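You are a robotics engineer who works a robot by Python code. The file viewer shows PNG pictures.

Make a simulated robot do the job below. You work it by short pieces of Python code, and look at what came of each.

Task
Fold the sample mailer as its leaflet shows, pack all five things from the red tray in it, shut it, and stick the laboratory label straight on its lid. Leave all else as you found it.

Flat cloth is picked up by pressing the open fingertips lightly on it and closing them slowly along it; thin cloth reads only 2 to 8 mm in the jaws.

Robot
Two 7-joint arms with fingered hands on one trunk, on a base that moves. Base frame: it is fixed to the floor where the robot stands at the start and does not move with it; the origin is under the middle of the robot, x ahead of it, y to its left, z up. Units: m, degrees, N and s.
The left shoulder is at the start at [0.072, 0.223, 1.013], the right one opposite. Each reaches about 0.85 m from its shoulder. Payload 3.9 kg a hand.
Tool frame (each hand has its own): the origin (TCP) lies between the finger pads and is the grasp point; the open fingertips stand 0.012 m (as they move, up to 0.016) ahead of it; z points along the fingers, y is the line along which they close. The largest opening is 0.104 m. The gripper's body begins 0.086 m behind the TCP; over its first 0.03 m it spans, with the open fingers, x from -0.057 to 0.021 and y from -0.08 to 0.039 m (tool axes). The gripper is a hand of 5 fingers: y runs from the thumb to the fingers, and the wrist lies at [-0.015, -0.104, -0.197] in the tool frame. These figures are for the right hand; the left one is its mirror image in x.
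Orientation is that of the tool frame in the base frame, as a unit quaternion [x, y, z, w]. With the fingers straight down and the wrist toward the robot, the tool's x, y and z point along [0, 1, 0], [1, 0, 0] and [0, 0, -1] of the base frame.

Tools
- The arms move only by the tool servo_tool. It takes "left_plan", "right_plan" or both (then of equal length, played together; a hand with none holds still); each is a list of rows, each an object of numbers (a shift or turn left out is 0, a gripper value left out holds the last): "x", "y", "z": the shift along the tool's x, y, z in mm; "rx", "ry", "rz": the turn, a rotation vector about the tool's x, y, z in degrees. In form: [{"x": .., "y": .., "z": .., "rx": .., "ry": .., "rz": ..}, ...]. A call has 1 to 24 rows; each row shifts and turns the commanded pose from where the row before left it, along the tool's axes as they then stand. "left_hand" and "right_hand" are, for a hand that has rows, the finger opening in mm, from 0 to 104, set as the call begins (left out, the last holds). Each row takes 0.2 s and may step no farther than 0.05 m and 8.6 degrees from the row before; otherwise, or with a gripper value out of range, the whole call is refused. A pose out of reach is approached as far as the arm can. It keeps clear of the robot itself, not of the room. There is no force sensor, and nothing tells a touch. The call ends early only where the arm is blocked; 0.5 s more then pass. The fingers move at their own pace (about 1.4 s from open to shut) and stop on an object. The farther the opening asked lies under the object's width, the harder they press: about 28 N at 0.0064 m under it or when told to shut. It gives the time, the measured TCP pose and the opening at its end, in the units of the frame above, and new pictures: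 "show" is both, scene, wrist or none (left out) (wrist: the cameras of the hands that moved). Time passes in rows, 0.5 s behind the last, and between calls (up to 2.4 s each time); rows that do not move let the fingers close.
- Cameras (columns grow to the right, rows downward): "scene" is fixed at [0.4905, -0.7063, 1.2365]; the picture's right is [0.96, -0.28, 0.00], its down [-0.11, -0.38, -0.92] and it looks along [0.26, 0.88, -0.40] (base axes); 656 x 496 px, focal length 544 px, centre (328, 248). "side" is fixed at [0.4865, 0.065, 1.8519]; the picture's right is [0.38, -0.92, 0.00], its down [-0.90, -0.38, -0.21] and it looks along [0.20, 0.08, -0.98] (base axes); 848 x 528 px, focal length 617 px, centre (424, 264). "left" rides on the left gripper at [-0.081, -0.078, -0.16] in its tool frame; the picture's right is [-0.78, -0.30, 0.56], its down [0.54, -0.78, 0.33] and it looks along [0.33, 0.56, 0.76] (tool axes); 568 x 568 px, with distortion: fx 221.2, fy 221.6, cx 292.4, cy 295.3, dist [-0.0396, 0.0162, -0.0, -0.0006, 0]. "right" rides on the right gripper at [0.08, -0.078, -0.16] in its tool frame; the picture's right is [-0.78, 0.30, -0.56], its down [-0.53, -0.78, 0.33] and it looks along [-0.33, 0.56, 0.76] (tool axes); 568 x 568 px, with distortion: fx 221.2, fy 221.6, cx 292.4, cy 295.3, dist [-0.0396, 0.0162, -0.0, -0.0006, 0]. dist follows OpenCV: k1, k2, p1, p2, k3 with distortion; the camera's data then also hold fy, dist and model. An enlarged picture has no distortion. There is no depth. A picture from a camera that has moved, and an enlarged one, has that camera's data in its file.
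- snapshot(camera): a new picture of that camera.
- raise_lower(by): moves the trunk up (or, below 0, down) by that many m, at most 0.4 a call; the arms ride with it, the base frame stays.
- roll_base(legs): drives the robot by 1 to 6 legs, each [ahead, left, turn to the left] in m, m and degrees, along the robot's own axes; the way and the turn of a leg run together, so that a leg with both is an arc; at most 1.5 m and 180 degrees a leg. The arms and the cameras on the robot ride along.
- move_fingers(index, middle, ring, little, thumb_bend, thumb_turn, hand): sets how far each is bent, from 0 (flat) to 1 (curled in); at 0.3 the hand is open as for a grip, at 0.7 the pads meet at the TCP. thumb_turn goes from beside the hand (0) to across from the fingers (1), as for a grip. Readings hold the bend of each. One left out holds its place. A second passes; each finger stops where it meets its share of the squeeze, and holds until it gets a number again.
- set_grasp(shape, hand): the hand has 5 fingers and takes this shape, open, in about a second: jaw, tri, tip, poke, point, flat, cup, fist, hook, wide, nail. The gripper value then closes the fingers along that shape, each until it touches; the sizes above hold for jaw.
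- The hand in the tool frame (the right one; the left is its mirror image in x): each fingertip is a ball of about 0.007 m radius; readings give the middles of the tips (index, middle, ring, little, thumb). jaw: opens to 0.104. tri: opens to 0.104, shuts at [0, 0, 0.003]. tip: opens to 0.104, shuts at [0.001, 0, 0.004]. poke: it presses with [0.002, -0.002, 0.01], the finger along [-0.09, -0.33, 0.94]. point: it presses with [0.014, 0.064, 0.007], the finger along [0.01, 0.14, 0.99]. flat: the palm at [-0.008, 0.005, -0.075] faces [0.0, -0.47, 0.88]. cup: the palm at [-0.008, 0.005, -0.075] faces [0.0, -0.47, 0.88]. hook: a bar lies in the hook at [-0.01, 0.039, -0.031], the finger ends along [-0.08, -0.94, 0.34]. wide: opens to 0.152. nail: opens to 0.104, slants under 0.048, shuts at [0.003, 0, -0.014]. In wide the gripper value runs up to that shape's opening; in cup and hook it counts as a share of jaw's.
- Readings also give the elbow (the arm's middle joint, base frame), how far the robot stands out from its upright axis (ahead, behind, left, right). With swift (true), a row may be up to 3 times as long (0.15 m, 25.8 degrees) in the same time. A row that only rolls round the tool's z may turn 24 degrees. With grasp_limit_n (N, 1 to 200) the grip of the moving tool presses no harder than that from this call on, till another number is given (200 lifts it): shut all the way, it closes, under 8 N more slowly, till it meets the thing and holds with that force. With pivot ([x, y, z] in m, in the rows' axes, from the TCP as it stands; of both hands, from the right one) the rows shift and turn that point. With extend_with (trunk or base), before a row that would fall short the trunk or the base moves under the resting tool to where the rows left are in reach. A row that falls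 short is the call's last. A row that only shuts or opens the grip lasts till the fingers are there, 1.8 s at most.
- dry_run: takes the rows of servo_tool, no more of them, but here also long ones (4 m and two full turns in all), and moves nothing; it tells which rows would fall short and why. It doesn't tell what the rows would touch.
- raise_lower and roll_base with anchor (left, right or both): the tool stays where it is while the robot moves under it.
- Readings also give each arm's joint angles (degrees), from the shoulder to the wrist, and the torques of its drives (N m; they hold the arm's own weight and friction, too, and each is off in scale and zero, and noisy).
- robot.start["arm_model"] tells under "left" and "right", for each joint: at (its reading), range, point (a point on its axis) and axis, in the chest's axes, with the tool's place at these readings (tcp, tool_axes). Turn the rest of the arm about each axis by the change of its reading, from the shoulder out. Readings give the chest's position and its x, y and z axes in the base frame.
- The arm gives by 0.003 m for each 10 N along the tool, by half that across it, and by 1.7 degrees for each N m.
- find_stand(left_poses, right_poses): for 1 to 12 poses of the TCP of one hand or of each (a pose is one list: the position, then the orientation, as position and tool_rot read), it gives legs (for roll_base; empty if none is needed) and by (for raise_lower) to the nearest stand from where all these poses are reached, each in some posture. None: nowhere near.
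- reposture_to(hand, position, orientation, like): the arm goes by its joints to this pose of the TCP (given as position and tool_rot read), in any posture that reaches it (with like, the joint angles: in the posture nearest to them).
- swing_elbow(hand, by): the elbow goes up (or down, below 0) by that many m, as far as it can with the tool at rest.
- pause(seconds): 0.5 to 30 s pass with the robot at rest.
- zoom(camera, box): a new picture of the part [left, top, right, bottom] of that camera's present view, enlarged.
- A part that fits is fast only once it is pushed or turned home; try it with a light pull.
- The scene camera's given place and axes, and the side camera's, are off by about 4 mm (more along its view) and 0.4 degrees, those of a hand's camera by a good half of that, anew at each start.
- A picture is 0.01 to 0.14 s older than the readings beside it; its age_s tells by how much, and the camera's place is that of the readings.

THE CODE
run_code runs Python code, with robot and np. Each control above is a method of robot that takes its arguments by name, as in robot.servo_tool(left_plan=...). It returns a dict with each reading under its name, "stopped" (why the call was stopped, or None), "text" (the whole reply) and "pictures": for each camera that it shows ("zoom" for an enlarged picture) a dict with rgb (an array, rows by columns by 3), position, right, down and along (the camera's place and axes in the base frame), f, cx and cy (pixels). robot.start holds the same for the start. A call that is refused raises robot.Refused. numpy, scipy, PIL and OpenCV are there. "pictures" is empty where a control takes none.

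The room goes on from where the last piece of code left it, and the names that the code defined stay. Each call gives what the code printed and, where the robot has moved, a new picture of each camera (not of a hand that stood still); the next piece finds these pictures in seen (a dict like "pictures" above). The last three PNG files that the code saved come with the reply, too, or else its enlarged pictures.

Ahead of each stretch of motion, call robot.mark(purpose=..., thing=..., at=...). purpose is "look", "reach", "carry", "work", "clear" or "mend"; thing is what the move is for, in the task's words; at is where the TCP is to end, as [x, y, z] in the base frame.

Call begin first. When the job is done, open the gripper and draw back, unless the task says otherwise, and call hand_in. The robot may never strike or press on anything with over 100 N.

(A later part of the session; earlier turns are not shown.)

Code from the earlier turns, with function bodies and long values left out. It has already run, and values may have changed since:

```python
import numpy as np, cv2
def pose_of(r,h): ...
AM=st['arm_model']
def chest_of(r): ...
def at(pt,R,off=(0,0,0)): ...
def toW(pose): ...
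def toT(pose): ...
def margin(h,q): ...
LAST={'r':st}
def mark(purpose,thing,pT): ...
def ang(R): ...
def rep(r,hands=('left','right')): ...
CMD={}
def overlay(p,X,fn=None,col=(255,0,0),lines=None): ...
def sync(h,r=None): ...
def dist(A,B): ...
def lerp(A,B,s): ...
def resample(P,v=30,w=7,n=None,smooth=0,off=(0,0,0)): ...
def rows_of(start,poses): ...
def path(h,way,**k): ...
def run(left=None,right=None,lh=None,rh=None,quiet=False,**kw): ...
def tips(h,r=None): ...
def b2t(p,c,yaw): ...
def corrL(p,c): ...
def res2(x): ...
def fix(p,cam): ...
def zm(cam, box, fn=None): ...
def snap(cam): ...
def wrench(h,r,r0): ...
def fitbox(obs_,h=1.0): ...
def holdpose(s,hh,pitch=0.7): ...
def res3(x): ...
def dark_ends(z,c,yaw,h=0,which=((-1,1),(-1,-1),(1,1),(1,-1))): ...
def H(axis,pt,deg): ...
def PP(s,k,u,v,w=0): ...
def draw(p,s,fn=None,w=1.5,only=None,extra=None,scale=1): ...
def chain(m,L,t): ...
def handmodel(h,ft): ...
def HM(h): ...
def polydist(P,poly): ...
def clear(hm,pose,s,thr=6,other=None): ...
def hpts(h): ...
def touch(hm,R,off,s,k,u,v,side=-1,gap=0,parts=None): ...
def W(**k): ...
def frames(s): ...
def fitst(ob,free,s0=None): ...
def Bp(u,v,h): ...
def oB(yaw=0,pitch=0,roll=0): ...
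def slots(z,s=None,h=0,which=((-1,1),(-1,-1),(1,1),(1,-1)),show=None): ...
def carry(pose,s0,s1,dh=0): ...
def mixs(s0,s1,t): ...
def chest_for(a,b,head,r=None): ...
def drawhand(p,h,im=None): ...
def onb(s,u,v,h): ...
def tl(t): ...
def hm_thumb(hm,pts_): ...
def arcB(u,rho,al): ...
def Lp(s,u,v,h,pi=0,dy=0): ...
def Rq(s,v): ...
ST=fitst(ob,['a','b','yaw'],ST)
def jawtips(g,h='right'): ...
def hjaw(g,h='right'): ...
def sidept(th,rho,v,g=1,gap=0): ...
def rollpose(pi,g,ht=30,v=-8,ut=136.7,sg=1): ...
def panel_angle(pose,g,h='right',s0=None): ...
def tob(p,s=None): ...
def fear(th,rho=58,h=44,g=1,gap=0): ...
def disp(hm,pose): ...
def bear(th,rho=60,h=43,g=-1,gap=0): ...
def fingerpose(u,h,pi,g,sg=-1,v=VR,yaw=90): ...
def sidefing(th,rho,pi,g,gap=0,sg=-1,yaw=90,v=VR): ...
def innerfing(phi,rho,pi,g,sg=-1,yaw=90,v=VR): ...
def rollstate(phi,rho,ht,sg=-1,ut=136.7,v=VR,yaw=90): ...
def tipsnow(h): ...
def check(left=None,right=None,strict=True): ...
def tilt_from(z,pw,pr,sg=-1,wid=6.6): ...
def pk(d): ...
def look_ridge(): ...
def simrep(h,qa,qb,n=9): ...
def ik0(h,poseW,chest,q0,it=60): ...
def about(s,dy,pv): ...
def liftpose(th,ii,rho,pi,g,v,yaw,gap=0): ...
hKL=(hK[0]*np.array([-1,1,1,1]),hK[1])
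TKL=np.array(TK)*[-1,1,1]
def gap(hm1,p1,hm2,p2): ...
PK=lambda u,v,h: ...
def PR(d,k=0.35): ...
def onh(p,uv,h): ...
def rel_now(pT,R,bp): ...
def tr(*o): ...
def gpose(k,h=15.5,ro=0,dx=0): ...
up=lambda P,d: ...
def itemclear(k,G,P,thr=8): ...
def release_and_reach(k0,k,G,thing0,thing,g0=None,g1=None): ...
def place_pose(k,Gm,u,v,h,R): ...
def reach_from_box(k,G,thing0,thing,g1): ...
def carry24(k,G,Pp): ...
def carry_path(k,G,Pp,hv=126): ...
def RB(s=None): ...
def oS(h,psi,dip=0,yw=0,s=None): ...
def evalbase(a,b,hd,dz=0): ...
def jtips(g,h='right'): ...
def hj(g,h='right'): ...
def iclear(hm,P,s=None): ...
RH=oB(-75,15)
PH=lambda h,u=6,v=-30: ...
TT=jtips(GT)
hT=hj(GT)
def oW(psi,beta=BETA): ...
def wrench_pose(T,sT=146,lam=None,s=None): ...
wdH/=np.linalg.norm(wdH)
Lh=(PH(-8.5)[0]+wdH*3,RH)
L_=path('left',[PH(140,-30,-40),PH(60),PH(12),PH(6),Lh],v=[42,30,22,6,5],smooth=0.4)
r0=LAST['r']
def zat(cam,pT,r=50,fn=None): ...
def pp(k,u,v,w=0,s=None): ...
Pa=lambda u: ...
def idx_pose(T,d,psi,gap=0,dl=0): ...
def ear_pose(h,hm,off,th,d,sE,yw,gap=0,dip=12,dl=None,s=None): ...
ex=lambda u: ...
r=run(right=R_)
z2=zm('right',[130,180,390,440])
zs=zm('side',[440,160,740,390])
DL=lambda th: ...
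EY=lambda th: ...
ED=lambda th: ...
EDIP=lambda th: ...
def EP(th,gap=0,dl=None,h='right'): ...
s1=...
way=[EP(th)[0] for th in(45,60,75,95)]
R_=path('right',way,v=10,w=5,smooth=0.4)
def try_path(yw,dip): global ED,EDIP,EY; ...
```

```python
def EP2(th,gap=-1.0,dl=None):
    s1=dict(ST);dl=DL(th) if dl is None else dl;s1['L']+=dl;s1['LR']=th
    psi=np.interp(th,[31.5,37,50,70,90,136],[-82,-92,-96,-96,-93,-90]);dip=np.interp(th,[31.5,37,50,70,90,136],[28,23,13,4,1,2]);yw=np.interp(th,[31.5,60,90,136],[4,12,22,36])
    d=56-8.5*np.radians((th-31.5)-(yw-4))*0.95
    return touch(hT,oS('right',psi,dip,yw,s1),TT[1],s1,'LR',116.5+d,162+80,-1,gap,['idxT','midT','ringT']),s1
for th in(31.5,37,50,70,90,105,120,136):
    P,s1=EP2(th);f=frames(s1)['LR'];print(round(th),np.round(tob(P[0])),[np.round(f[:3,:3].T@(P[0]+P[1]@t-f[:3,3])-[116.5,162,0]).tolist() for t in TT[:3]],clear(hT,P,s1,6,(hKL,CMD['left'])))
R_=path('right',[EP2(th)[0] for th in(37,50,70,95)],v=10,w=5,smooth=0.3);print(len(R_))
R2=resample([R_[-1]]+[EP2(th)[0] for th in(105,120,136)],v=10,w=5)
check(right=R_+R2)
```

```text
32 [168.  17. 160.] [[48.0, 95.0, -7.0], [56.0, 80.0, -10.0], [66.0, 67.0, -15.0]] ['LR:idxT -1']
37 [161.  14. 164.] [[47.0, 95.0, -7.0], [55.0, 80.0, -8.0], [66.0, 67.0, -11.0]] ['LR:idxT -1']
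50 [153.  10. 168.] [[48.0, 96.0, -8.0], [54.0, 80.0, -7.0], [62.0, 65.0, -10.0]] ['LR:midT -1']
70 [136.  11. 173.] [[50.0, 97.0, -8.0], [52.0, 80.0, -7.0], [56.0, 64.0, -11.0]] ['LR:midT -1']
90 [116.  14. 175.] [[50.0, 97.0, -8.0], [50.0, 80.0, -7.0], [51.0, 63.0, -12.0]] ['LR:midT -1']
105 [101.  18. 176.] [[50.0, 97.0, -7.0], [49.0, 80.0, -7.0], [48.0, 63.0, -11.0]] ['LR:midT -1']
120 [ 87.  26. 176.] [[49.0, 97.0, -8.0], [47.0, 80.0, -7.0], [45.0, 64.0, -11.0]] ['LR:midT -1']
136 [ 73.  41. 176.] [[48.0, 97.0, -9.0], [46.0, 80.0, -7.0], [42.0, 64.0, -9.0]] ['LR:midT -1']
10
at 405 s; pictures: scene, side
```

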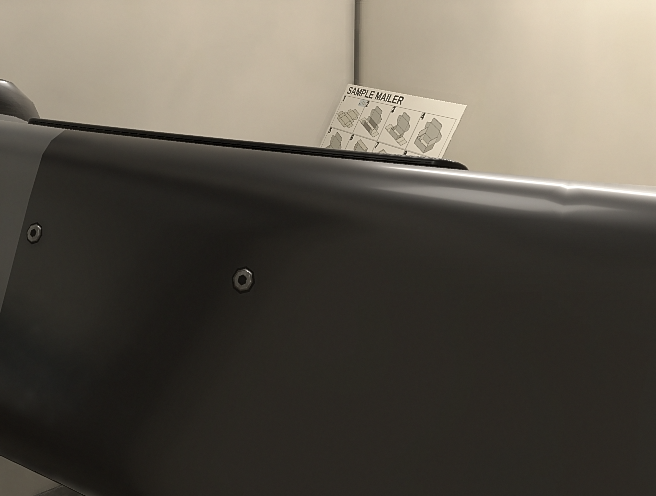

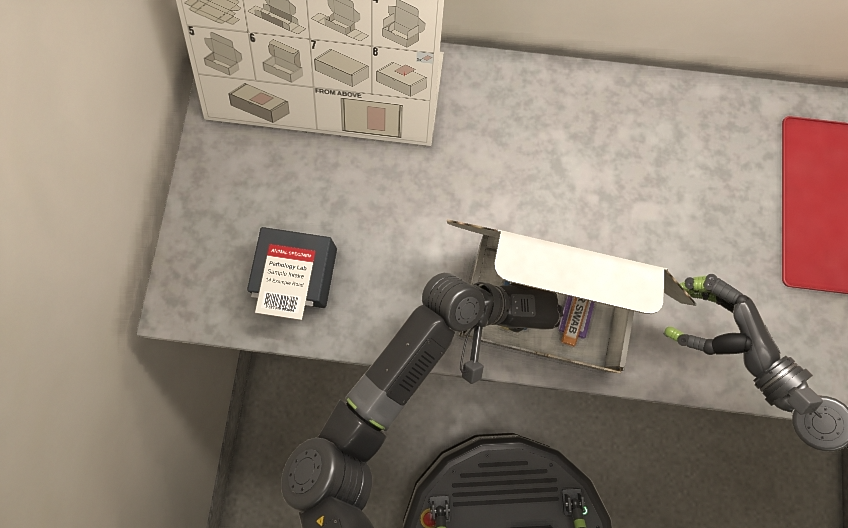

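```python
Lh2=(Lh[0]+[0,0,-5]+wdH*1.5,RH)
L_=path('left',[Lh2],n=2)
mark('work','right lid ear',R_[-1][0])
r=run(L_,R_)
print(wrench('left',r,r0),np.round([tob(p) for p in tips('right')],1))
P,s1=EP2(95)
z2=zm('right',[130,180,390,440]);draw(z2,s1,'a.png',only=['L','T','LR','LL'])
zs=zm('side',[440,160,740,390]);draw(zs,s1,'b.png',only=['L','T','LR','LL','F','B']);
```

```text
t 407.1 stopped: None
left [-46.  107.8   8.6] [-81.5  16.5   0.1]  meas-cmd [-0.4  0.2 19.1] rot [ 0.4 -1.5  0.1] fk-meas [-0.9 -0.5 -0.4] open 0.0001 
   q [50.4, 21.4, -54.8, 75.9, 93.2, -62.1, -61.2] tq [4.26, 2.39, -3.25, -2.49, -3.01, -0.33, -0.46] elbow [-343. -166.  158.]
right [ 69.2 134.  178.7] [-91.8 -61.3  87. ]  meas-cmd [-2.1 -3.1  1.3] rot [-0.1 -0.3 -0.2] fk-meas [ 1.  -2.5  0.4] open 0.0483 
   q [80.3, 54.9, -118.0, 127.2, 142.4, 69.1, 26.4] tq [13.84, -0.47, 4.34, 2.48, -1.32, 0.17, -0.11] elbow [459. -69. 306.]
[ 10.7   4.8 -25. ] [[118.1  40.7 181.2]
 [119.2  39.1 163. ]
 [121.   39.2 147.3]
 [133.2  35.5 133.6]
 [ 92.6 -17.3 178. ]]
at 407 s; pictures: scene, right, side, a.png, b.png
```

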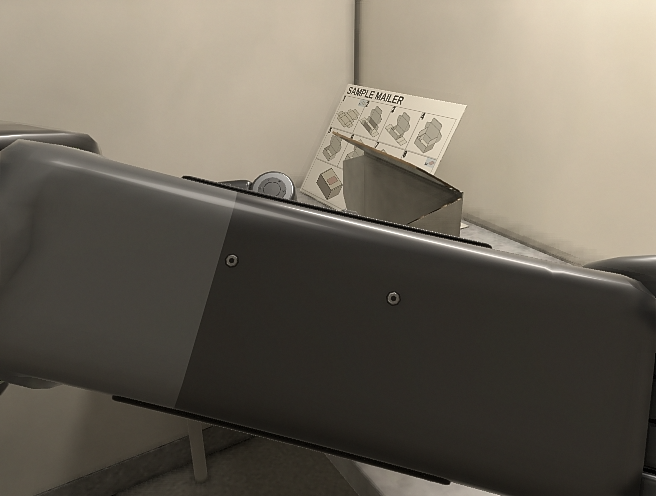

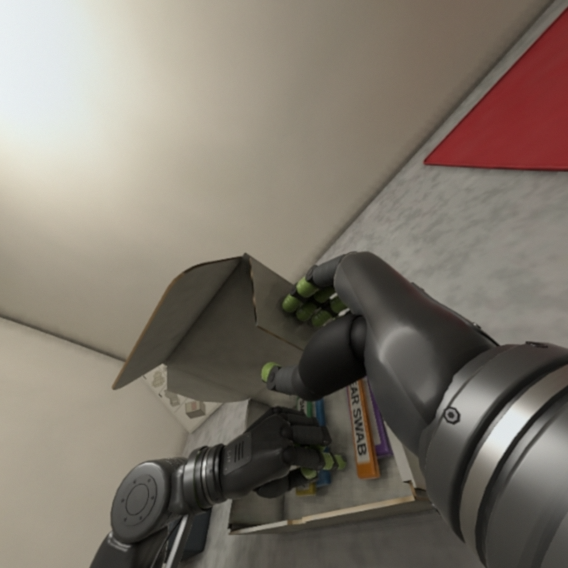

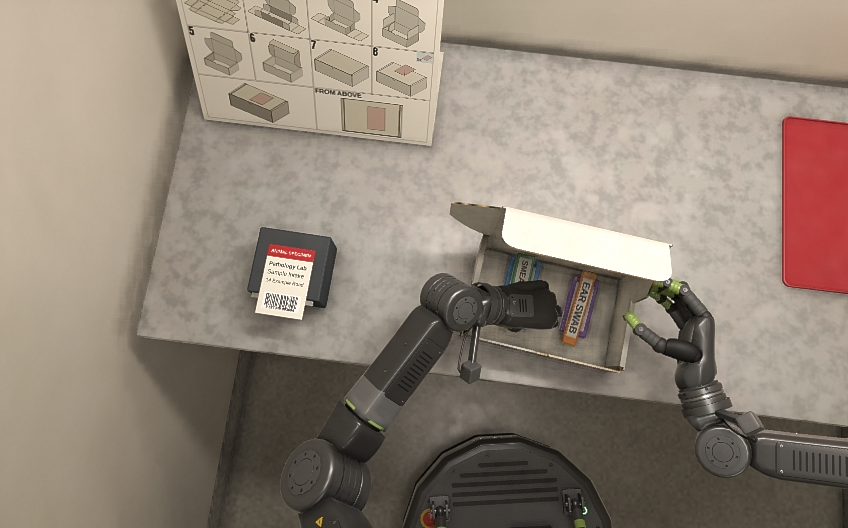

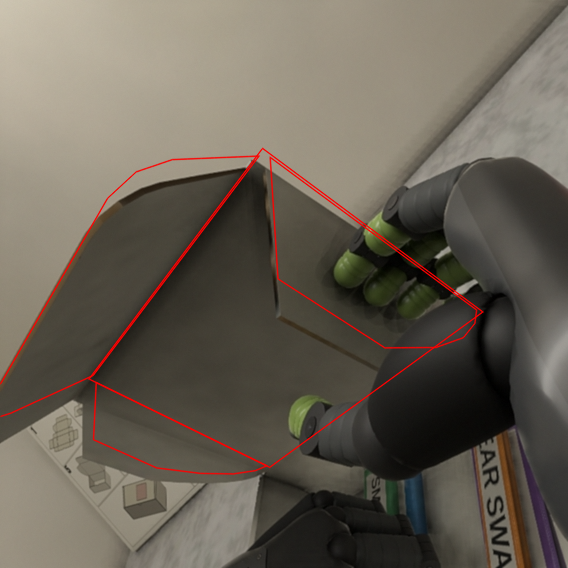

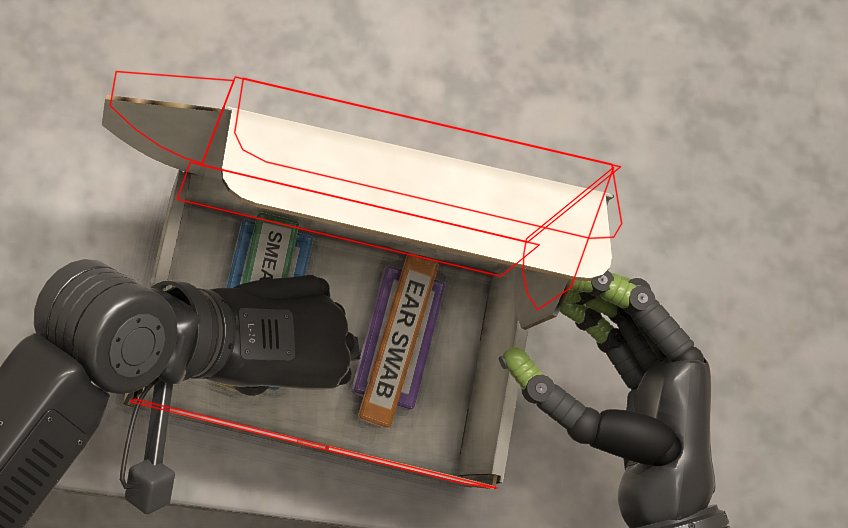

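```python
ob=[(zs,(521,329),'LR',(188.2,231.8,0)),(zs,(611,196),'L',(117,320.6,0)),(zs,(229,107),'L',(-117,320.6,0)),(zs,(104,98),'LL',(-188.2,289,0)),(z2,(254,159),'L',(117,320.6,0)),(z2,(279,317),'LR',(188.2,289,0)),(z2,(83,458),'LL',(-188.2,289,0)),(z2,(80,393),'L',(-117,320.6,0)),(z2,(121,205),'T',(92,396,0)),(z2,(264,475),'B',(-117,162,1.5))]
S4=fitst(ob,['B','L','LR','T','LL'],s1)
f=frames(S4)['LR'];print([np.round(f[:3,:3].T@(t-f[:3,3])-[116.5,162,0],1) for t in tips('right')[:3]])
draw(z2,S4,'a.png',only=['L','T','LR','LL','B']);
```

```text
{'B': 90.1, 'L': -0.5, 'LR': 100.2, 'T': 50.9, 'LL': 2.6} res mm [ 3.   4.1  3.2  3.7  1.8  1.9  1.   4.7 19.7  3.5]
[array([ 39.8, 101.4,  -8.8]), array([ 41.1,  83.2, -10.1]), array([ 40.6,  67.6, -11.8])]
at 407 s; pictures: a.png
```

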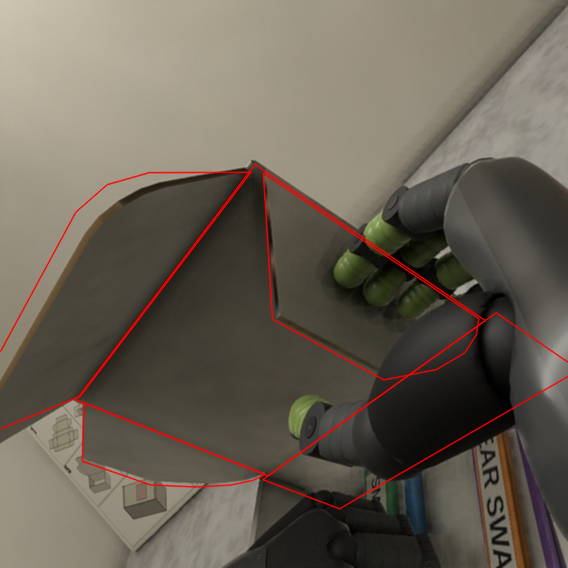

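```python
SB=dict(S4);SB['T']=58
def EP3(th,dl,d,gap=0):
    s1=dict(SB);s1['L']+=dl;s1['LR']=th
    psi=np.interp(th,[95,136],[-92.7,-90]);yw=np.interp(th,[100,136],[23.5,36])
    R=oS('right',psi,2,yw,s1);f=frames(s1)['LR']
    return at((f@np.array([116.5+d,162+83,-8.5-gap,1]))[:3],R,TT[1]),s1
base=EP3(100,0,41)[0];dP=CMD['right'][0]-base[0];print(np.round(dP,1),dist(base,CMD['right']))
sh=lambda P:(P[0]+dP,P[1])
way=[sh(EP3(112,-1.5,39.8)[0]),sh(EP3(124,-3.5,38.5)[0]),sh(EP3(136,-6.5,37.5)[0])]
P,s1=EP3(136,-6.5,37.5);print(clear(hT,P,s1,8,(hKL,CMD['left'])))
R_=path('right',way,v=7,w=5,smooth=0.3);print(len(R_));check(right=R_)
mark('work','right lid ear',R_[-1][0])
r=run(right=R_)
print(wrench('left',r,r0),np.round([tob(p) for p in tips('right')],1))
z2=zm('right',[130,180,390,440]);draw(z2,s1,'a.png',only=['L','T','LR','LL'])
zs=zm('side',[440,160,740,390]);draw(zs,s1,'b.png',only=['L','T','LR','LL','F','B']);
```

```text
[2.3 4.2 0. ] (np.float64(4.8008177819341595), np.float64(0.9418973672869687))
['LR:midT -0']
6
t 408.7 stopped: None
right [ 43.2 157.6 181.4] [-39.4   3.6  87.7]  meas-cmd [-2.1 -4.2  2.3] rot [-0.1 -0.3 -0.3] fk-meas [ 1.2 -0.6  0.6] open 0.0489 
   q [77.0, 42.0, -111.9, 122.5, 152.3, 87.4, 18.1] tq [15.18, -0.43, 4.51, 1.85, -1.21, -0.12, -0.2] elbow [398. -30. 285.]
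[ 11.8   4.9 -25.5] [[ 95.4  58.3 185.3]
 [ 95.9  58.9 168.2]
 [ 99.2  57.2 151.6]
 [110.9  51.4 138.1]
 [ 58.2   7.3 179.1]]
at 409 s; pictures: scene, right, side, a.png, b.png
```

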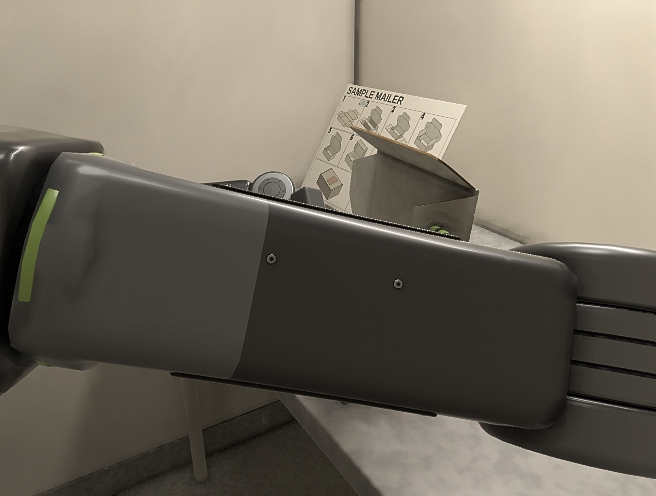

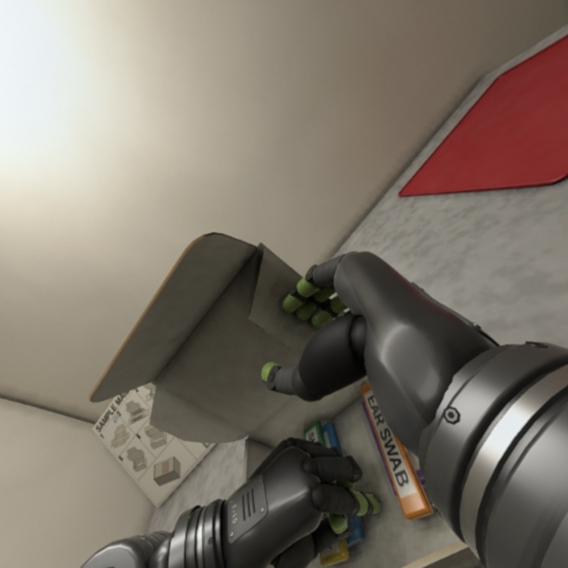

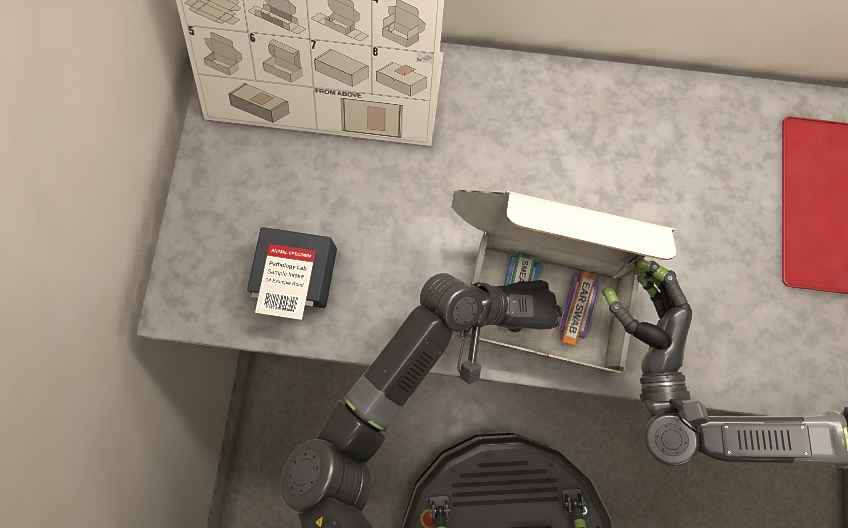

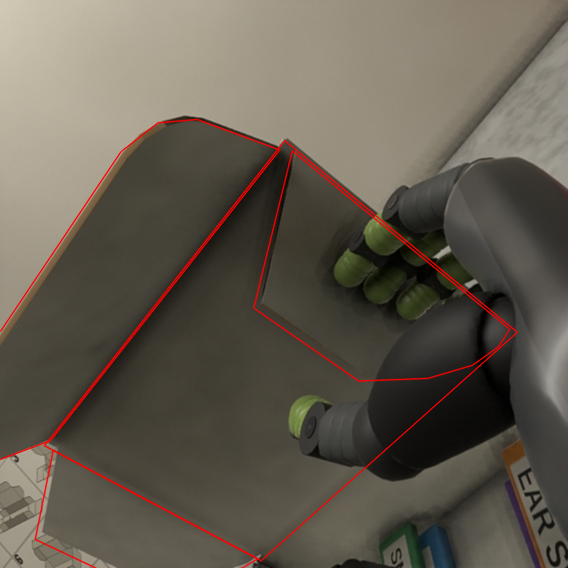

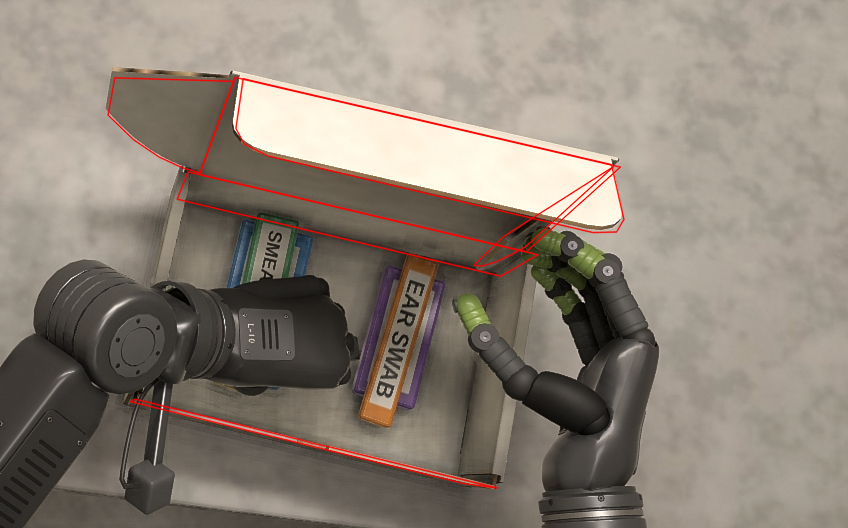

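```python
way=[sh(EP3(140,-7.5,37.3)[0]),sh(EP3(122,-3.5,38.7)[0]),sh(EP3(100,-0.5,41)[0]),sh(EP3(88,0,42,gap=10)[0])]
R_=[way[0]]+resample(way,v=12,w=6,smooth=0.2);print(len(R_));check(right=R_)
r=run(right=R_)
s1=dict(SB);s1['LR']=92
z2=zm('right',[130,180,390,440]);draw(z2,s1,'a.png',only=['L','T','LR','LL'])
zs=zm('side',[440,160,740,390]);draw(zs,s1,'b.png',only=['L','T','LR','LL','F','B']);
```

```text
6
t 411.1 stopped: None
right [ 87.6 134.6 177.8] [-83.1 -52.6  86.9]  meas-cmd [-2.4 -0.9  0.2] rot [ 0.3 -0.  -0.3] fk-meas [ 0.5 -0.5  2.3] open 0.0482 
   q [79.9, 58.8, -117.6, 127.5, 140.7, 65.9, 26.9] tq [13.35, 1.81, 4.0, 2.04, -1.0, 0.47, -0.15] elbow [476. -82. 314.]
at 411 s; pictures: scene, right, side, a.png, b.png
```

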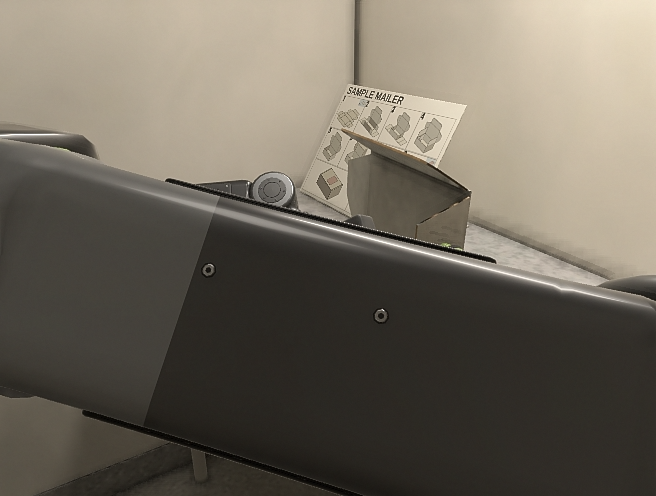

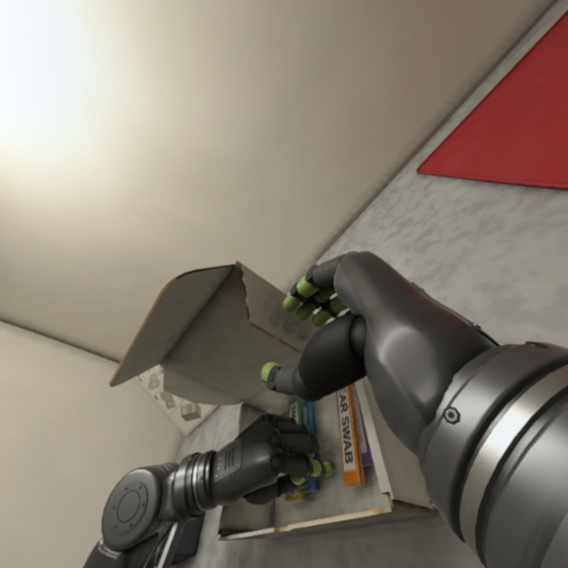

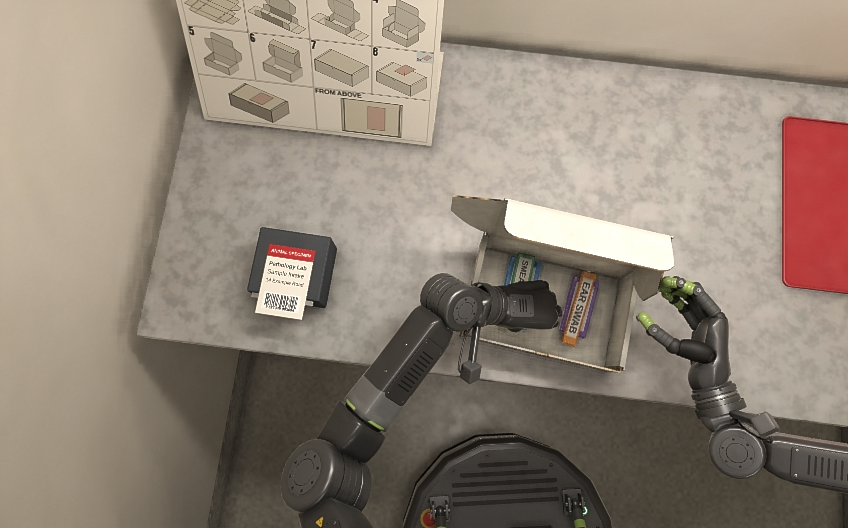

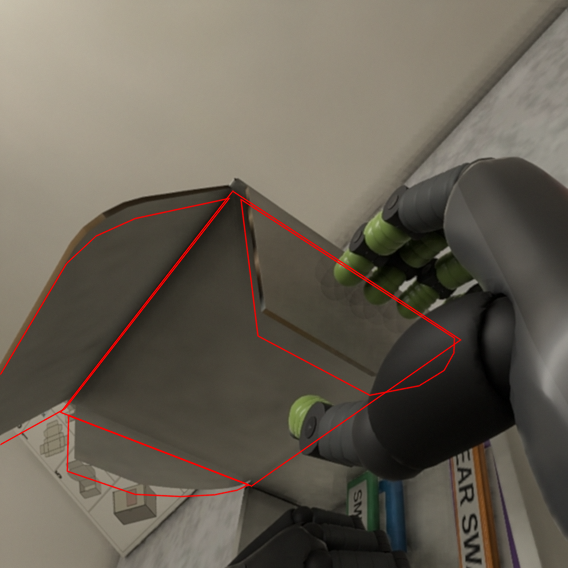

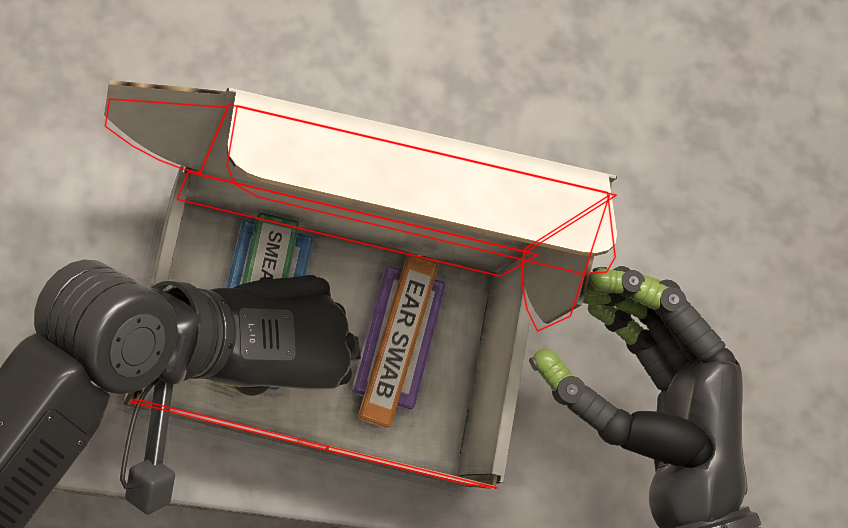

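```python
ob=[(zs,(546,323),'LR',(188.2,231.8,0)),(zs,(613,178),'L',(117,320.6,0)),(zs,(230,89),'L',(-117,320.6,0)),(zs,(109,82),'LL',(-188.2,289,0)),(z2,(237,182),'L',(117,320.6,0)),(z2,(263,309),'LR',(188.2,289,0)),(z2,(75,457),'LL',(-188.2,289,0)),(z2,(69,402),'L',(-117,320.6,0)),(z2,(104,215),'T',(106,390,0)),(z2,(246,486),'B',(-117,162,1.5)),(zs,(186,168),'B',(-117,162,0))]
S4=fitst(ob,['B','L','LR','T','LL','a','dh'],s1)
S5=fitst(ob[:4]+ob[-1:],['B','L','LR','LL','a'],s1|{'dh':0})
S6=fitst(ob[4:-1],['L','LR','LL','a','dh','T'],S4)
draw(z2,S4,'a.png',only=['L','T','LR','LL','B']);
```

```text
{'B': 88.9, 'L': -2.2, 'LR': 87.5, 'T': 58.0, 'LL': 0.2, 'a': -42.9, 'dh': 1.0} res mm [0.8 0.9 1.9 1.4 1.3 1.  0.9 1.1 1.7 4.8 7.4]
{'B': 87.8, 'L': -0.4, 'LR': 87.5, 'LL': 1.0, 'a': -42.9} res mm [0.5 0.2 1.7 0.1 7.5]
{'L': -2.6, 'LR': 86.6, 'LL': 0.1, 'a': -43.4, 'dh': 1.2, 'T': 58.6} res mm [1.1 0.4 0.  1.8 1.5 4.3]
at 411 s; pictures: a.png
```

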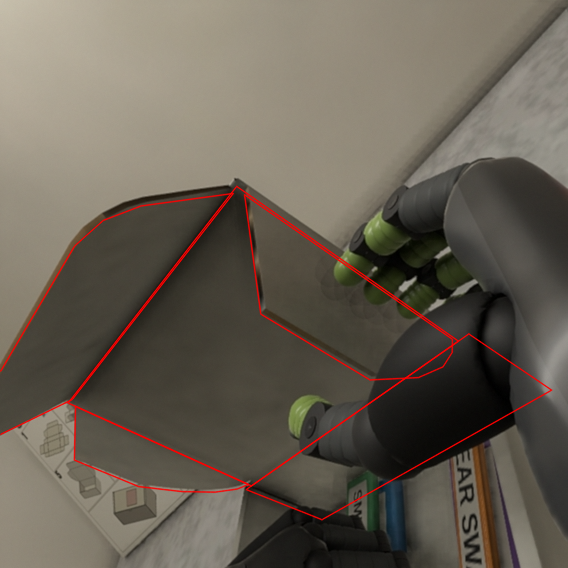

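```python
ST.update(S4);ST['dh']=0.5
DL=lambda th:np.interp(th,[0,10,20,30,40,50,60,75,90,105,120,140],[0,8,14,17,15,11.5,7.5,2.5,0,-2,-6,-11])
def EL(th,gap=0,dl=None,d=None,s=None,dipend=14,ywend=26):
    s1=dict(s or ST);dl=DL(th) if dl is None else dl;s1['L']+=dl;s1['LL']=th
    yw=np.interp(th,[0,45,90,140],[0,5,14,ywend]);dip=np.interp(th,[0,90,140],[14,14,dipend])
    d=58-8.5*np.radians(th-yw)*0.95 if d is None else d
    f=frames(s1)['LL'];return at((f@np.array([-116.5-d,162+86,-8-gap,1]))[:3],oS('left',-90+0.3*dl,dip,yw,s1),TKL),s1
RHo=oB(55,4);hS=hj(2);PHr=lambda h:(onb(ST,9,-36,h),RHo)
print(clear(hS,PHr(11),ST,14),iclear(hS,PHr(11)))
ch=chest_of(LAST['r']);q=np.array(LAST['r']['left_joint angles'])
L0,_=EL(0,gap=10,dl=0);Lo=(L0[0]+RB()@[-42,-4,0],L0[1])
wayL=[PH(10),PH(60),(onb(ST,-30,-30,135),lerp(PH(60),Lo,0.15)[1]),(onb(ST,-165,0,165),lerp(PH(60),Lo,0.6)[1]),(onb(ST,-222,60,168),lerp(PH(60),Lo,0.9)[1]),Lo]
L_=path('left',wayL,v=[10,26,36,40,34,24],w=7.5,smooth=0.5)
for P in L_: q=ik0('left',toW(P),ch,q,15);print(np.round(tob(P[0])),clear(hKL,P,ST,10),round(float(disp(hKL,P))) if np.isscalar(disp(hKL,P)) else disp(hKL,P),np.round(q))
for th in(0,20,40,60,90,120,140):
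    P,s1=EL(th)
    for k in range(1,5): pass
    q=ik0('left',toW(P),ch,q,40);print(th,np.round(tob(P[0])),clear(hKL,P,s1,6,(hS,PHr(11))),disp(hKL,P),np.round(q))
```

```text
['base:thT -0', 'F:thB 12', 'table:thT 3'] (1, 'idxM')
[  2. -28.  -1.] ['base:idxT -6', 'table:idxT -7'] [] [ 51.  20. -56.  75.  92. -62. -61.]
[  4. -27.   9.] ['base:idxT -1', 'table:idxT 3'] [] [ 51.  21. -56.  76.  92. -62. -59.]
[  4. -27.  28.] [] [] [ 53.  21. -56.  78.  92. -63. -57.]
[  4. -27.  54.] [] [] [ 55.  22. -55.  80.  92. -65. -53.]
[ -6. -28.  84.] [] [] [ 56.  23. -53.  82.  95. -67. -49.]
[-21. -29. 116.] [] [] [ 58.  26. -50.  82.  99. -69. -44.]
[-40. -28. 136.] [] [] [ 58.  27. -48.  81. 102. -70. -40.]
[-63. -23. 142.] [] [] [ 58.  28. -46.  77. 106. -71. -38.]
[-87. -17. 147.] [] [] [ 57.  29. -44.  73. 109. -72. -36.]
[-110.  -12.  152.] [] [] [ 57.  30. -42.  69. 112. -73. -34.]
[-133.   -7.  157.] [] [] [ 58.  31. -41.  65. 115. -74. -31.]
[-156.   -2.  162.] [] [] [ 58.  32. -39.  60. 117. -75. -28.]
[-174.   10.  165.] [] [] [ 59.  31. -39.  55. 119. -76. -25.]
[-189.   25.  166.] [] [] [ 61.  29. -38.  47. 120. -76. -23.]
[-204.   41.  167.] [] [] [ 63.  27. -38.  40. 121. -77. -20.]
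[-218.   57.  167.] [] [] [ 66.  25. -38.  30. 122. -77. -18.]
[-221.   78.  165.] [] [] [ 73.  18. -38.  11. 122. -80. -22.]
[-220.  101.  162.] [] [] [ 75.  15. -38.   5. 122. -80. -21.]
0 [-178.   96.  163.] ['LL:idxT 2'] [] [ 83.   6. -38. -16. 123. -82. -29.]
20 [-175.   55.  160.] ['LL:idxT 2'] [] [ 90.   1. -36. -39. 125. -89. -45.]
40 [-166.   38.  156.] ['LL:idxT 1'] [] [ 93.  -2. -35. -50. 126. -91. -51.]
60 [-152.   36.  160.] ['LL:idxT 1'] [] [ 96.  -5. -35. -59. 128. -88. -52.]
90 [-128.   39.  166.] ['LL:idxT -0'] [] [101. -11. -32. -69. 133. -84. -54.]
120 [-105.   53.  169.] ['LL:idxT -1'] [] [104. -16. -29. -75. 140. -76. -55.]
140 [-93.  70. 169.] ['LL:idxT -2'] [] [105. -19. -27. -76. 145. -70. -55.]
at 411 s; pictures: none, as the robot has not moved
```

```python
hKL=handmodel('left',np.array([[-2.9,1.1,2.8],[9.6,-4.7,-46.7],[25.3,-6.7,-55.6],[38.2,-9.1,-62],[-5.6,-2.7,-41.1]]));TKL=np.array([-2.9,1.1,2.8])
def EL(th,gap=0,dl=None,d=None,s=None,ywend=30):
    s1=dict(s or ST);dl=DL(th) if dl is None else dl;s1['L']+=dl;s1['LL']=th
    yw=np.interp(th,[0,45,90,140],[7,10,18,ywend]);dip=np.interp(th,[0,90,140],[32,26,24])
    d=58-8.5*np.radians(th-yw+7)*0.95 if d is None else d
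    f=frames(s1)['LL'];return at((f@np.array([-116.5-d,162+88,-8-gap,1]))[:3],oS('left',-90+0.3*dl,dip,yw,s1),TKL),s1
RHo=oB(58,4);PHr=lambda h:(onb(ST,14,-38,h),RHo)
print(clear(hS,PHr(11),ST,14),iclear(hS,PHr(11)))
q=np.array(LAST['r']['left_joint angles'])
L0,_=EL(0,gap=10,dl=0);Lo=(L0[0]+RB()@[-34,-2,4],L0[1])
wayL=[PH(10),PH(60),(onb(ST,-30,-30,135),lerp(PH(60),Lo,0.15)[1]),(onb(ST,-160,-5,165),lerp(PH(60),Lo,0.6)[1]),(onb(ST,-216,55,170),lerp(PH(60),Lo,0.9)[1]),Lo]
L_=path('left',wayL,v=[10,26,36,40,34,24],w=7.5,smooth=0.5)
for P in L_: q=ik0('left',toW(P),ch,q,15);print(np.round(tob(P[0])),clear(hKL,P,ST,10),disp(hKL,P),np.round(q))
for th in(0,20,40,60,90,120,140):
    P,s1=EL(th)
    q=ik0('left',toW(P),ch,q,40);print(th,np.round(tob(P[0])),clear(hKL,P,s1,6,(hS,PHr(11))),disp(hKL,P),np.round(q))
# right hand to its hold
P=CMD['right']
wayR=[(onb(ST,140,-20,178),lerp(P,PHr(0),0.2)[1]),(onb(ST,105,-45,165),lerp(P,PHr(0),0.6)[1]),(onb(ST,30,-42,130),lerp(P,PHr(0),0.95)[1]),PHr(70),PHr(18),PHr(10)]
R_=path('right',wayR,v=[20,30,36,30,22,6],w=7.8,smooth=0.5);q=np.array(LAST['r']['right_joint angles']);print(len(L_),len(R_))
for i,P in enumerate(R_):
    q=ik0('right',toW(P),ch,q,15);print(np.round(tob(P[0])),clear(hS if i>5 else hT,P,ST,10,(hKL,L_[min(i,len(L_)-1)])),np.round(q))
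check(L_,R_,strict=False)
```

```text
['base:thT -0', 'F:thB 11', 'table:thT 3'] (2, 'thP')
[  2. -28.  -1.] ['base:idxT -6', 'table:idxT -7'] [] [ 51.  20. -56.  75.  92. -62. -61.]
[  3. -28.   9.] ['base:idxT -1', 'table:idxT 3'] [] [ 51.  21. -56.  76.  92. -62. -59.]
[  4. -28.  28.] [] [] [ 53.  21. -56.  78.  92. -63. -57.]
[  3. -28.  54.] [] [] [ 55.  22. -55.  80.  92. -65. -53.]
[ -6. -28.  83.] [] [] [ 56.  24. -53.  83.  94. -66. -48.]
[-21. -29. 115.] [] [] [ 57.  26. -51.  85.  96. -67. -41.]
[-39. -28. 136.] [] [] [ 58.  29. -49.  85.  98. -67. -36.]
[-62. -24. 142.] [] [] [ 57.  31. -47.  84. 100. -67. -33.]
[-85. -19. 147.] [] [] [ 57.  33. -45.  82. 102. -66. -30.]
[-108.  -15.  153.] [] [] [ 56.  34. -43.  80. 104. -66. -26.]
[-132.  -10.  158.] [] [] [ 56.  36. -42.  78. 106. -65. -22.]
[-154.   -5.  163.] [] [] [ 56.  37. -41.  76. 107. -65. -18.]
[-171.    7.  166.] [] [] [ 56.  37. -40.  72. 108. -64. -13.]
[-186.   23.  167.] [] [] [ 57.  37. -40.  68. 108. -63.  -9.]
[-201.   39.  168.] [] [] [ 59.  36. -41.  64. 108. -62.  -5.]
[-213.   56.  169.] [] [] [ 61.  34. -41.  59. 107. -61.  -0.]
[-214.   79.  169.] [] [] [ 63.  32. -42.  54. 106. -59.   3.]
[-212.  102.  169.] [] [] [ 66.  28. -43.  48. 105. -58.   5.]
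0 [-178.   94.  166.] ['LL:idxT -1'] [] [ 62.  30. -45.  58. 103. -53.  12.]
20 [-175.   54.  163.] ['LL:idxT -0'] [] [ 54.  36. -42.  71. 104. -49.  13.]
40 [-166.   36.  159.] ['LL:idxT -0'] [] [ 51.  39. -42.  78. 104. -45.  16.]
60 [-152.   35.  163.] ['LL:idxT -1'] [] [ 50.  41. -45.  84.  98. -40.  28.]
90 [-128.   39.  169.] ['LL:idxT -0'] [] [ 51.  42. -50.  91.  83. -32.  50.]
120 [-104.   53.  172.] ['LL:idxT -0'] [] [ 50.  38. -49.  96.  57. -33.  77.]
140 [-92.  70. 171.] ['LL:idxT -1'] [] [ 48.  33. -46.  96.  44. -37.  88.]
18 20
[135.   4. 177.] [] [  83.   62. -120.  129.  139.   59.   22.]
[137.  -8. 177.] [] [  86.   66. -122.  131.  139.   54.   16.]
[139. -19. 177.] [] [  90.   68. -124.  132.  140.   48.   10.]
[134. -24. 175.] ['LR:idxT 7'] [  94.   69. -126.  132.  142.   42.    3.]
[128. -29. 173.] ['LR:idxT 6'] [  98.   68. -128.  132.  147.   37.   -5.]
[122. -33. 171.] ['LR:midM 1'] [ 104.   67. -131.  132.  152.   33.  -13.]
[116. -37. 169.] [] [ 110.   64. -135.  131.  158.   30.  -21.]
[110. -41. 166.] ['LR:midP 8'] [ 116.   61. -139.  131.  163.   28.  -27.]
[103. -44. 163.] ['LR:ringP 6'] [ 121.   55. -143.  130.  168.   26.  -32.]
[ 89. -44. 157.] ['LR:litP 3'] [ 125.   48. -146.  128.  172.   25.  -35.]
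[ 75. -44. 150.] ['LR:litP 2'] [ 127.   40. -148.  126.  175.   24.  -37.]
[ 60. -43. 144.] ['LR:palm 7'] [ 129.   32. -150.  123.  178.   22.  -38.]
[ 46. -43. 137.] [] [ 131.   23. -151.  120.  180.   19.  -39.]
[ 32. -42. 128.] [] [ 132.   15. -153.  117.  183.   16.  -40.]
[ 23. -40. 104.] [] [ 129.   11. -153.  114.  182.   17.  -41.]
[ 16. -39.  76.] [] [ 125.    8. -154.  111.  182.   18.  -42.]
[ 14. -38.  53.] [] [ 121.    7. -154.  109.  181.   19.  -42.]
[ 14. -38.  31.] [] [ 117.    7. -154.  107.  180.   21.  -43.]
[ 14. -38.  16.] ['base:thT 5', 'table:thT 9'] [ 115.    7. -154.  106.  179.   22.  -43.]
[ 14. -38.  10.] ['base:thT -1', 'table:thT 2'] [ 114.    7. -154.  105.  178.   23.  -43.]
right right hand would fall short: row 10, 11, 12, 13, 14 (row 10: joint 3, 5 at its end (1 is at the shoulder); short by 0.011 m and 6.0 degrees; another posture of the arm reaches the last pose; with extend_with the robot looks for a place from which the rows are in reach)
at 411 s; pictures: scene, side
```

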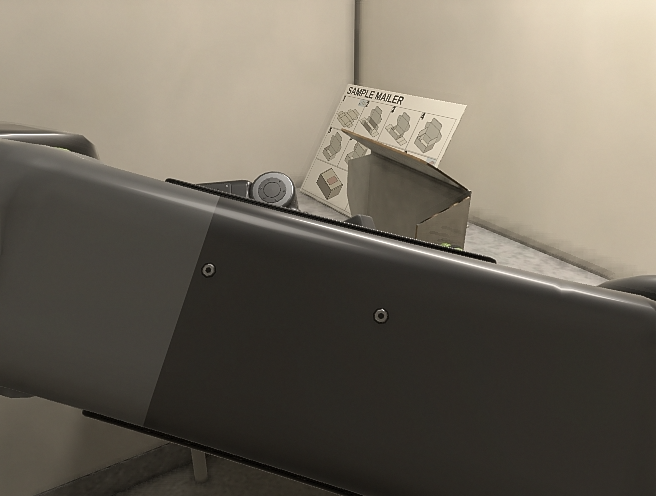

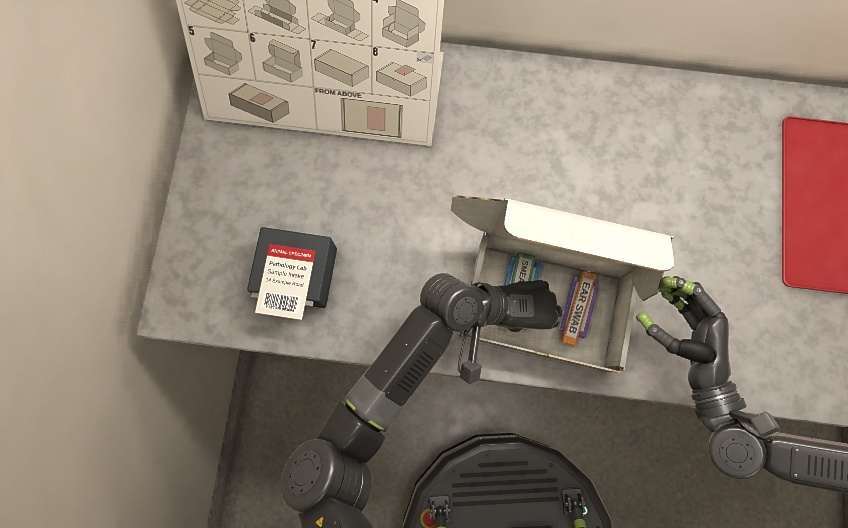

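```python
rg=np.array(AM['right']['range']);q00=np.array(LAST['r']['right_joint angles']);P=CMD['right']
def simpath(h,ps,q):
    q=np.array(q,float);out=[];rg=np.array(AM[h]['range'])
    for X in ps: q=ik0(h,toW(X),ch,q,8);out.append(q)
    out=np.array(out);return out,np.minimum(out-rg[:,0],rg[:,1]-out).min()
res=[]
for u,v,hh in[(175,-25,180),(200,-10,180),(170,-50,150)]:
  for psi,dip,yw in[(-70,10,0),(-50,10,0),(-30,20,0),(-50,10,-12),(-70,0,-10),(-30,10,-10),(-10,30,0)]:
    W1=(onb(ST,u,v,hh),oS('right',psi,dip,yw));W2=(onb(ST,70,-50,140),oB(72,22))
    ps=path('right',[W1,W2,PHr(70),PHr(10)],v=36,w=8,smooth=0.5)
    Q,m=simpath('right',ps,q00);res.append((round(m),len(ps),(u,v,hh),(psi,dip,yw),np.round(Q[-1]).tolist()))
for x in sorted(res,key=lambda x:-x[0])[:8]: print(x)
```

```text
(20, 21, (200, -10, 180), (-70, 0, -10), [92.0, 29.0, -120.0, 105.0, 37.0, -34.0, 68.0])
(19, 20, (175, -25, 180), (-50, 10, 0), [71.0, 35.0, -93.0, 105.0, 41.0, -47.0, 45.0])
(19, 21, (175, -25, 180), (-70, 0, -10), [88.0, 31.0, -115.0, 105.0, 39.0, -37.0, 63.0])
(19, 20, (200, -10, 180), (-50, 10, 0), [78.0, 34.0, -101.0, 105.0, 41.0, -43.0, 50.0])
(19, 21, (170, -50, 150), (-70, 0, -10), [83.0, 33.0, -108.0, 105.0, 40.0, -40.0, 56.0])
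(18, 21, (175, -25, 180), (-50, 10, -12), [87.0, 31.0, -114.0, 105.0, 39.0, -37.0, 62.0])
(18, 19, (200, -10, 180), (-70, 10, 0), [77.0, 34.0, -101.0, 105.0, 41.0, -44.0, 50.0])
(18, 21, (200, -10, 180), (-30, 20, 0), [81.0, 33.0, -106.0, 105.0, 40.0, -41.0, 55.0])
at 411 s; pictures: none, as the robot has not moved
```

```python
RHo=oB(60,0);PHr=lambda h:(onb(ST,12,-38,h),RHo)
print(clear(hS,PHr(11),ST,14),iclear(hS,PHr(11)))
W0=(onb(ST,152,5,178),lerp(P,(P[0],oS('right',-50,10,0)),0.3)[1]);W1=(onb(ST,172,-32,180),oS('right',-50,10,0));W2=(onb(ST,70,-58,140),oB(72,22))
wdR=RHo@np.array([-15,-104,-197.]);wdR[2]=0;wdR/=np.linalg.norm(wdR)
R_=path('right',[W0,W1,W2,PHr(80),PHr(18),PHr(10)],v=[30,36,36,32,24,7],w=8,smooth=0.5)
Q,m=simpath('right',R_,q00);print(len(R_),m)
for i,X in enumerate(R_): print(np.round(tob(X[0])),clear(hS if i>6 else hT,X,ST,10,(hKL,L_[min(i,len(L_)-1)])),iclear(hS,X),np.round(Q[i]))
check(L_,R_)
```

```text
['base:idxT -0', 'table:idxT 3'] (2, 'idxM')
22 18.657261707050694
[142.  10. 177.] [] (130, 'litT') [  80.   62. -120.  125.  130.   61.   29.]
[152.   4. 178.] [] (138, 'litT') [  80.   65. -121.  123.  119.   57.   32.]
[157.  -4. 178.] [] (144, 'litT') [  80.   67. -122.  121.  108.   55.   34.]
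[161. -12. 178.] [] (150, 'litT') [  81.   68. -124.  118.   98.   53.   37.]
[166. -20. 179.] [] (155, 'ringT') [  82.   70. -125.  116.   88.   53.   41.]
[170. -28. 179.] [] (159, 'ringT') [  83.   70. -126.  114.   78.   53.   44.]
[165. -34. 177.] [] (157, 'ringT') [  86.   71. -127.  113.   73.   49.   43.]
[154. -37. 172.] [] (148, 'ringT') [  89.   71. -127.  115.   71.   42.   40.]
[142. -40. 168.] [] (141, 'ringT') [  92.   70. -126.  116.   70.   34.   37.]
[130. -43. 163.] [] (132, 'thT') [  95.   69. -126.  118.   69.   27.   33.]
[118. -46. 158.] [] (124, 'thT') [  97.   68. -124.  119.   71.   19.   28.]
[107. -49. 154.] ['LR:litM 7'] (116, 'thT') [  96.   66. -120.  121.   77.    9.   18.]
[ 95. -52. 149.] ['LR:litP 9'] (110, 'thT') [ 76.  66. -93. 122.  71.  -8.  17.]
[ 83. -55. 145.] [] (104, 'thT') [ 75.  63. -88. 123.  63. -18.  21.]
[ 70. -57. 138.] [] (97, 'thT') [ 77.  58. -88. 123.  58. -28.  23.]
[ 53. -52. 122.] [] (82, 'thT') [ 78.  51. -87. 120.  55. -37.  29.]
[ 35. -46. 103.] [] (64, 'thT') [ 79.  44. -88. 115.  55. -46.  34.]
[ 18. -40.  84.] [] (48, 'thT') [ 80.  36. -90. 109.  56. -53.  37.]
[ 12. -38.  62.] [] (31, 'thT') [ 78.  34. -91. 106.  55. -54.  38.]
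[ 12. -38.  38.] [] (16, 'thT') [ 76.  33. -92. 104.  52. -52.  38.]
[ 12. -38.  18.] ['base:idxT 7'] (6, 'idxM') [ 74.  33. -93. 103.  50. -50.  38.]
[ 12. -38.  10.] ['base:idxT -2', 'table:idxT 2'] (2, 'idxM') [ 73.  33. -93. 102.  49. -49.  38.]
at 411 s; pictures: scene, side
```

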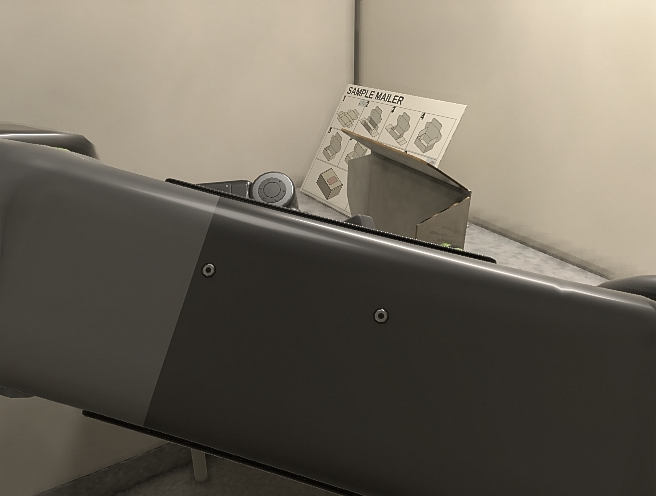

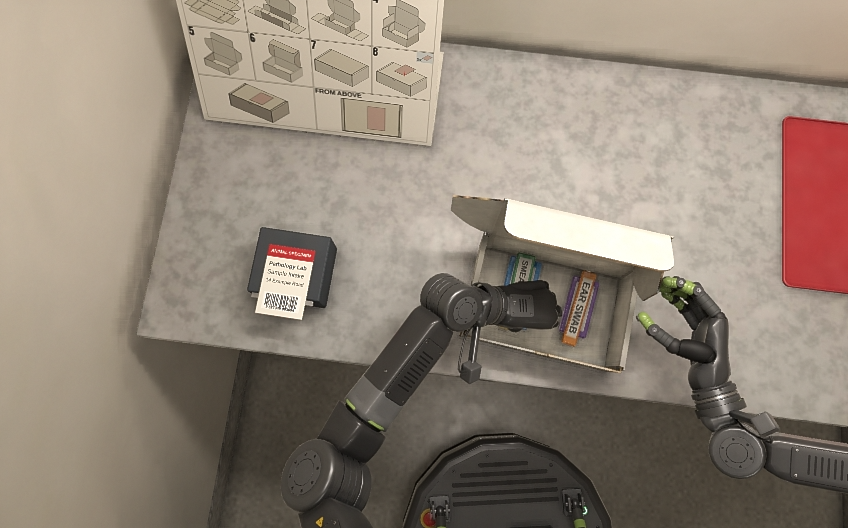

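```python
W2=(onb(ST,72,-68,140),oB(72,22))
R_=path('right',[W0,W1,W2,PHr(80),PHr(18),PHr(10)],v=[30,36,36,32,24,7],w=8,smooth=0.5);print(len(R_))
k=15
for X in R_[:k+2]:
    c=clear(hT,X,ST,9)
    if c: print(np.round(tob(X[0])),c)
Lk=path('left',wayL,v=[10,26,36,40,34,24],w=7.5,smooth=0.5,n=18)
check(Lk,R_)
mark('reach','floor of the mailer and left lid ear',PHr(10)[0])
r=run(Lk[:k],R_[:k],quiet=True);print(r['stopped'],np.round(tob(toT(pose_of(r,'right'))[0])),r['right_joint angles'])
if np.linalg.norm(toT(pose_of(r,'right'))[0]-CMD['right'][0])<8:
    r=run(Lk[k:],R_[k:],rh=2)
    rR0=r
    z3=zat('left',onb(ST,-150,90,170),110);draw(z3,ST,'a.png',only=['L','T','LR','LL'])
    print(np.round([tob(p) for p in tips('right')],1))
```

```text
22
[131. -47. 163.] ['LR:ringM 9']
[119. -51. 158.] ['LR:litT 6']
[108. -55. 154.] ['LR:litM 6']
None [ 70. -67. 139.] [125.6, 41.7, -147.3, 126.4, 150.2, 16.9, -47.4]
t 417.1 stopped: None
left [-251.6  218.7  169.4] [-13.5   8.6 -53.7]  meas-cmd [ -9.8 -43.   -0.4] rot [ 5.3  3.7 -6.7] fk-meas [ 1.5 -1.8  2.1] open 0.0001 
   q [60.3, 34.9, -40.1, 60.6, 106.7, -60.9, 0.5] tq [17.78, 2.83, 5.87, 3.78, 0.77, 0.5, 0.0] elbow [-418. -175.  225.]
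right [  6.3  69.9 127. ] [62.7 17.2  0.6]  meas-cmd [ 41.6 -26.5 117. ] rot [ 8.6 14.9  9.2] fk-meas [-0.6 -2.2  0.3] open 0.006 
   q [124.8, 34.5, -146.5, 123.3, 164.7, 17.3, -55.5] tq [15.33, -1.88, 3.47, -1.32, -0.21, 0.51, -0.12] elbow [370. -38. 496.]
[[ 44.6 -61.5 125.8]
 [ 52.6 -45.4 124.3]
 [ 60.9 -31.2 127. ]
 [ 60.2 -14.7 142.6]
 [ 67.  -63.8 120.2]]
at 417 s; pictures: scene, right, left, side, a.png
```

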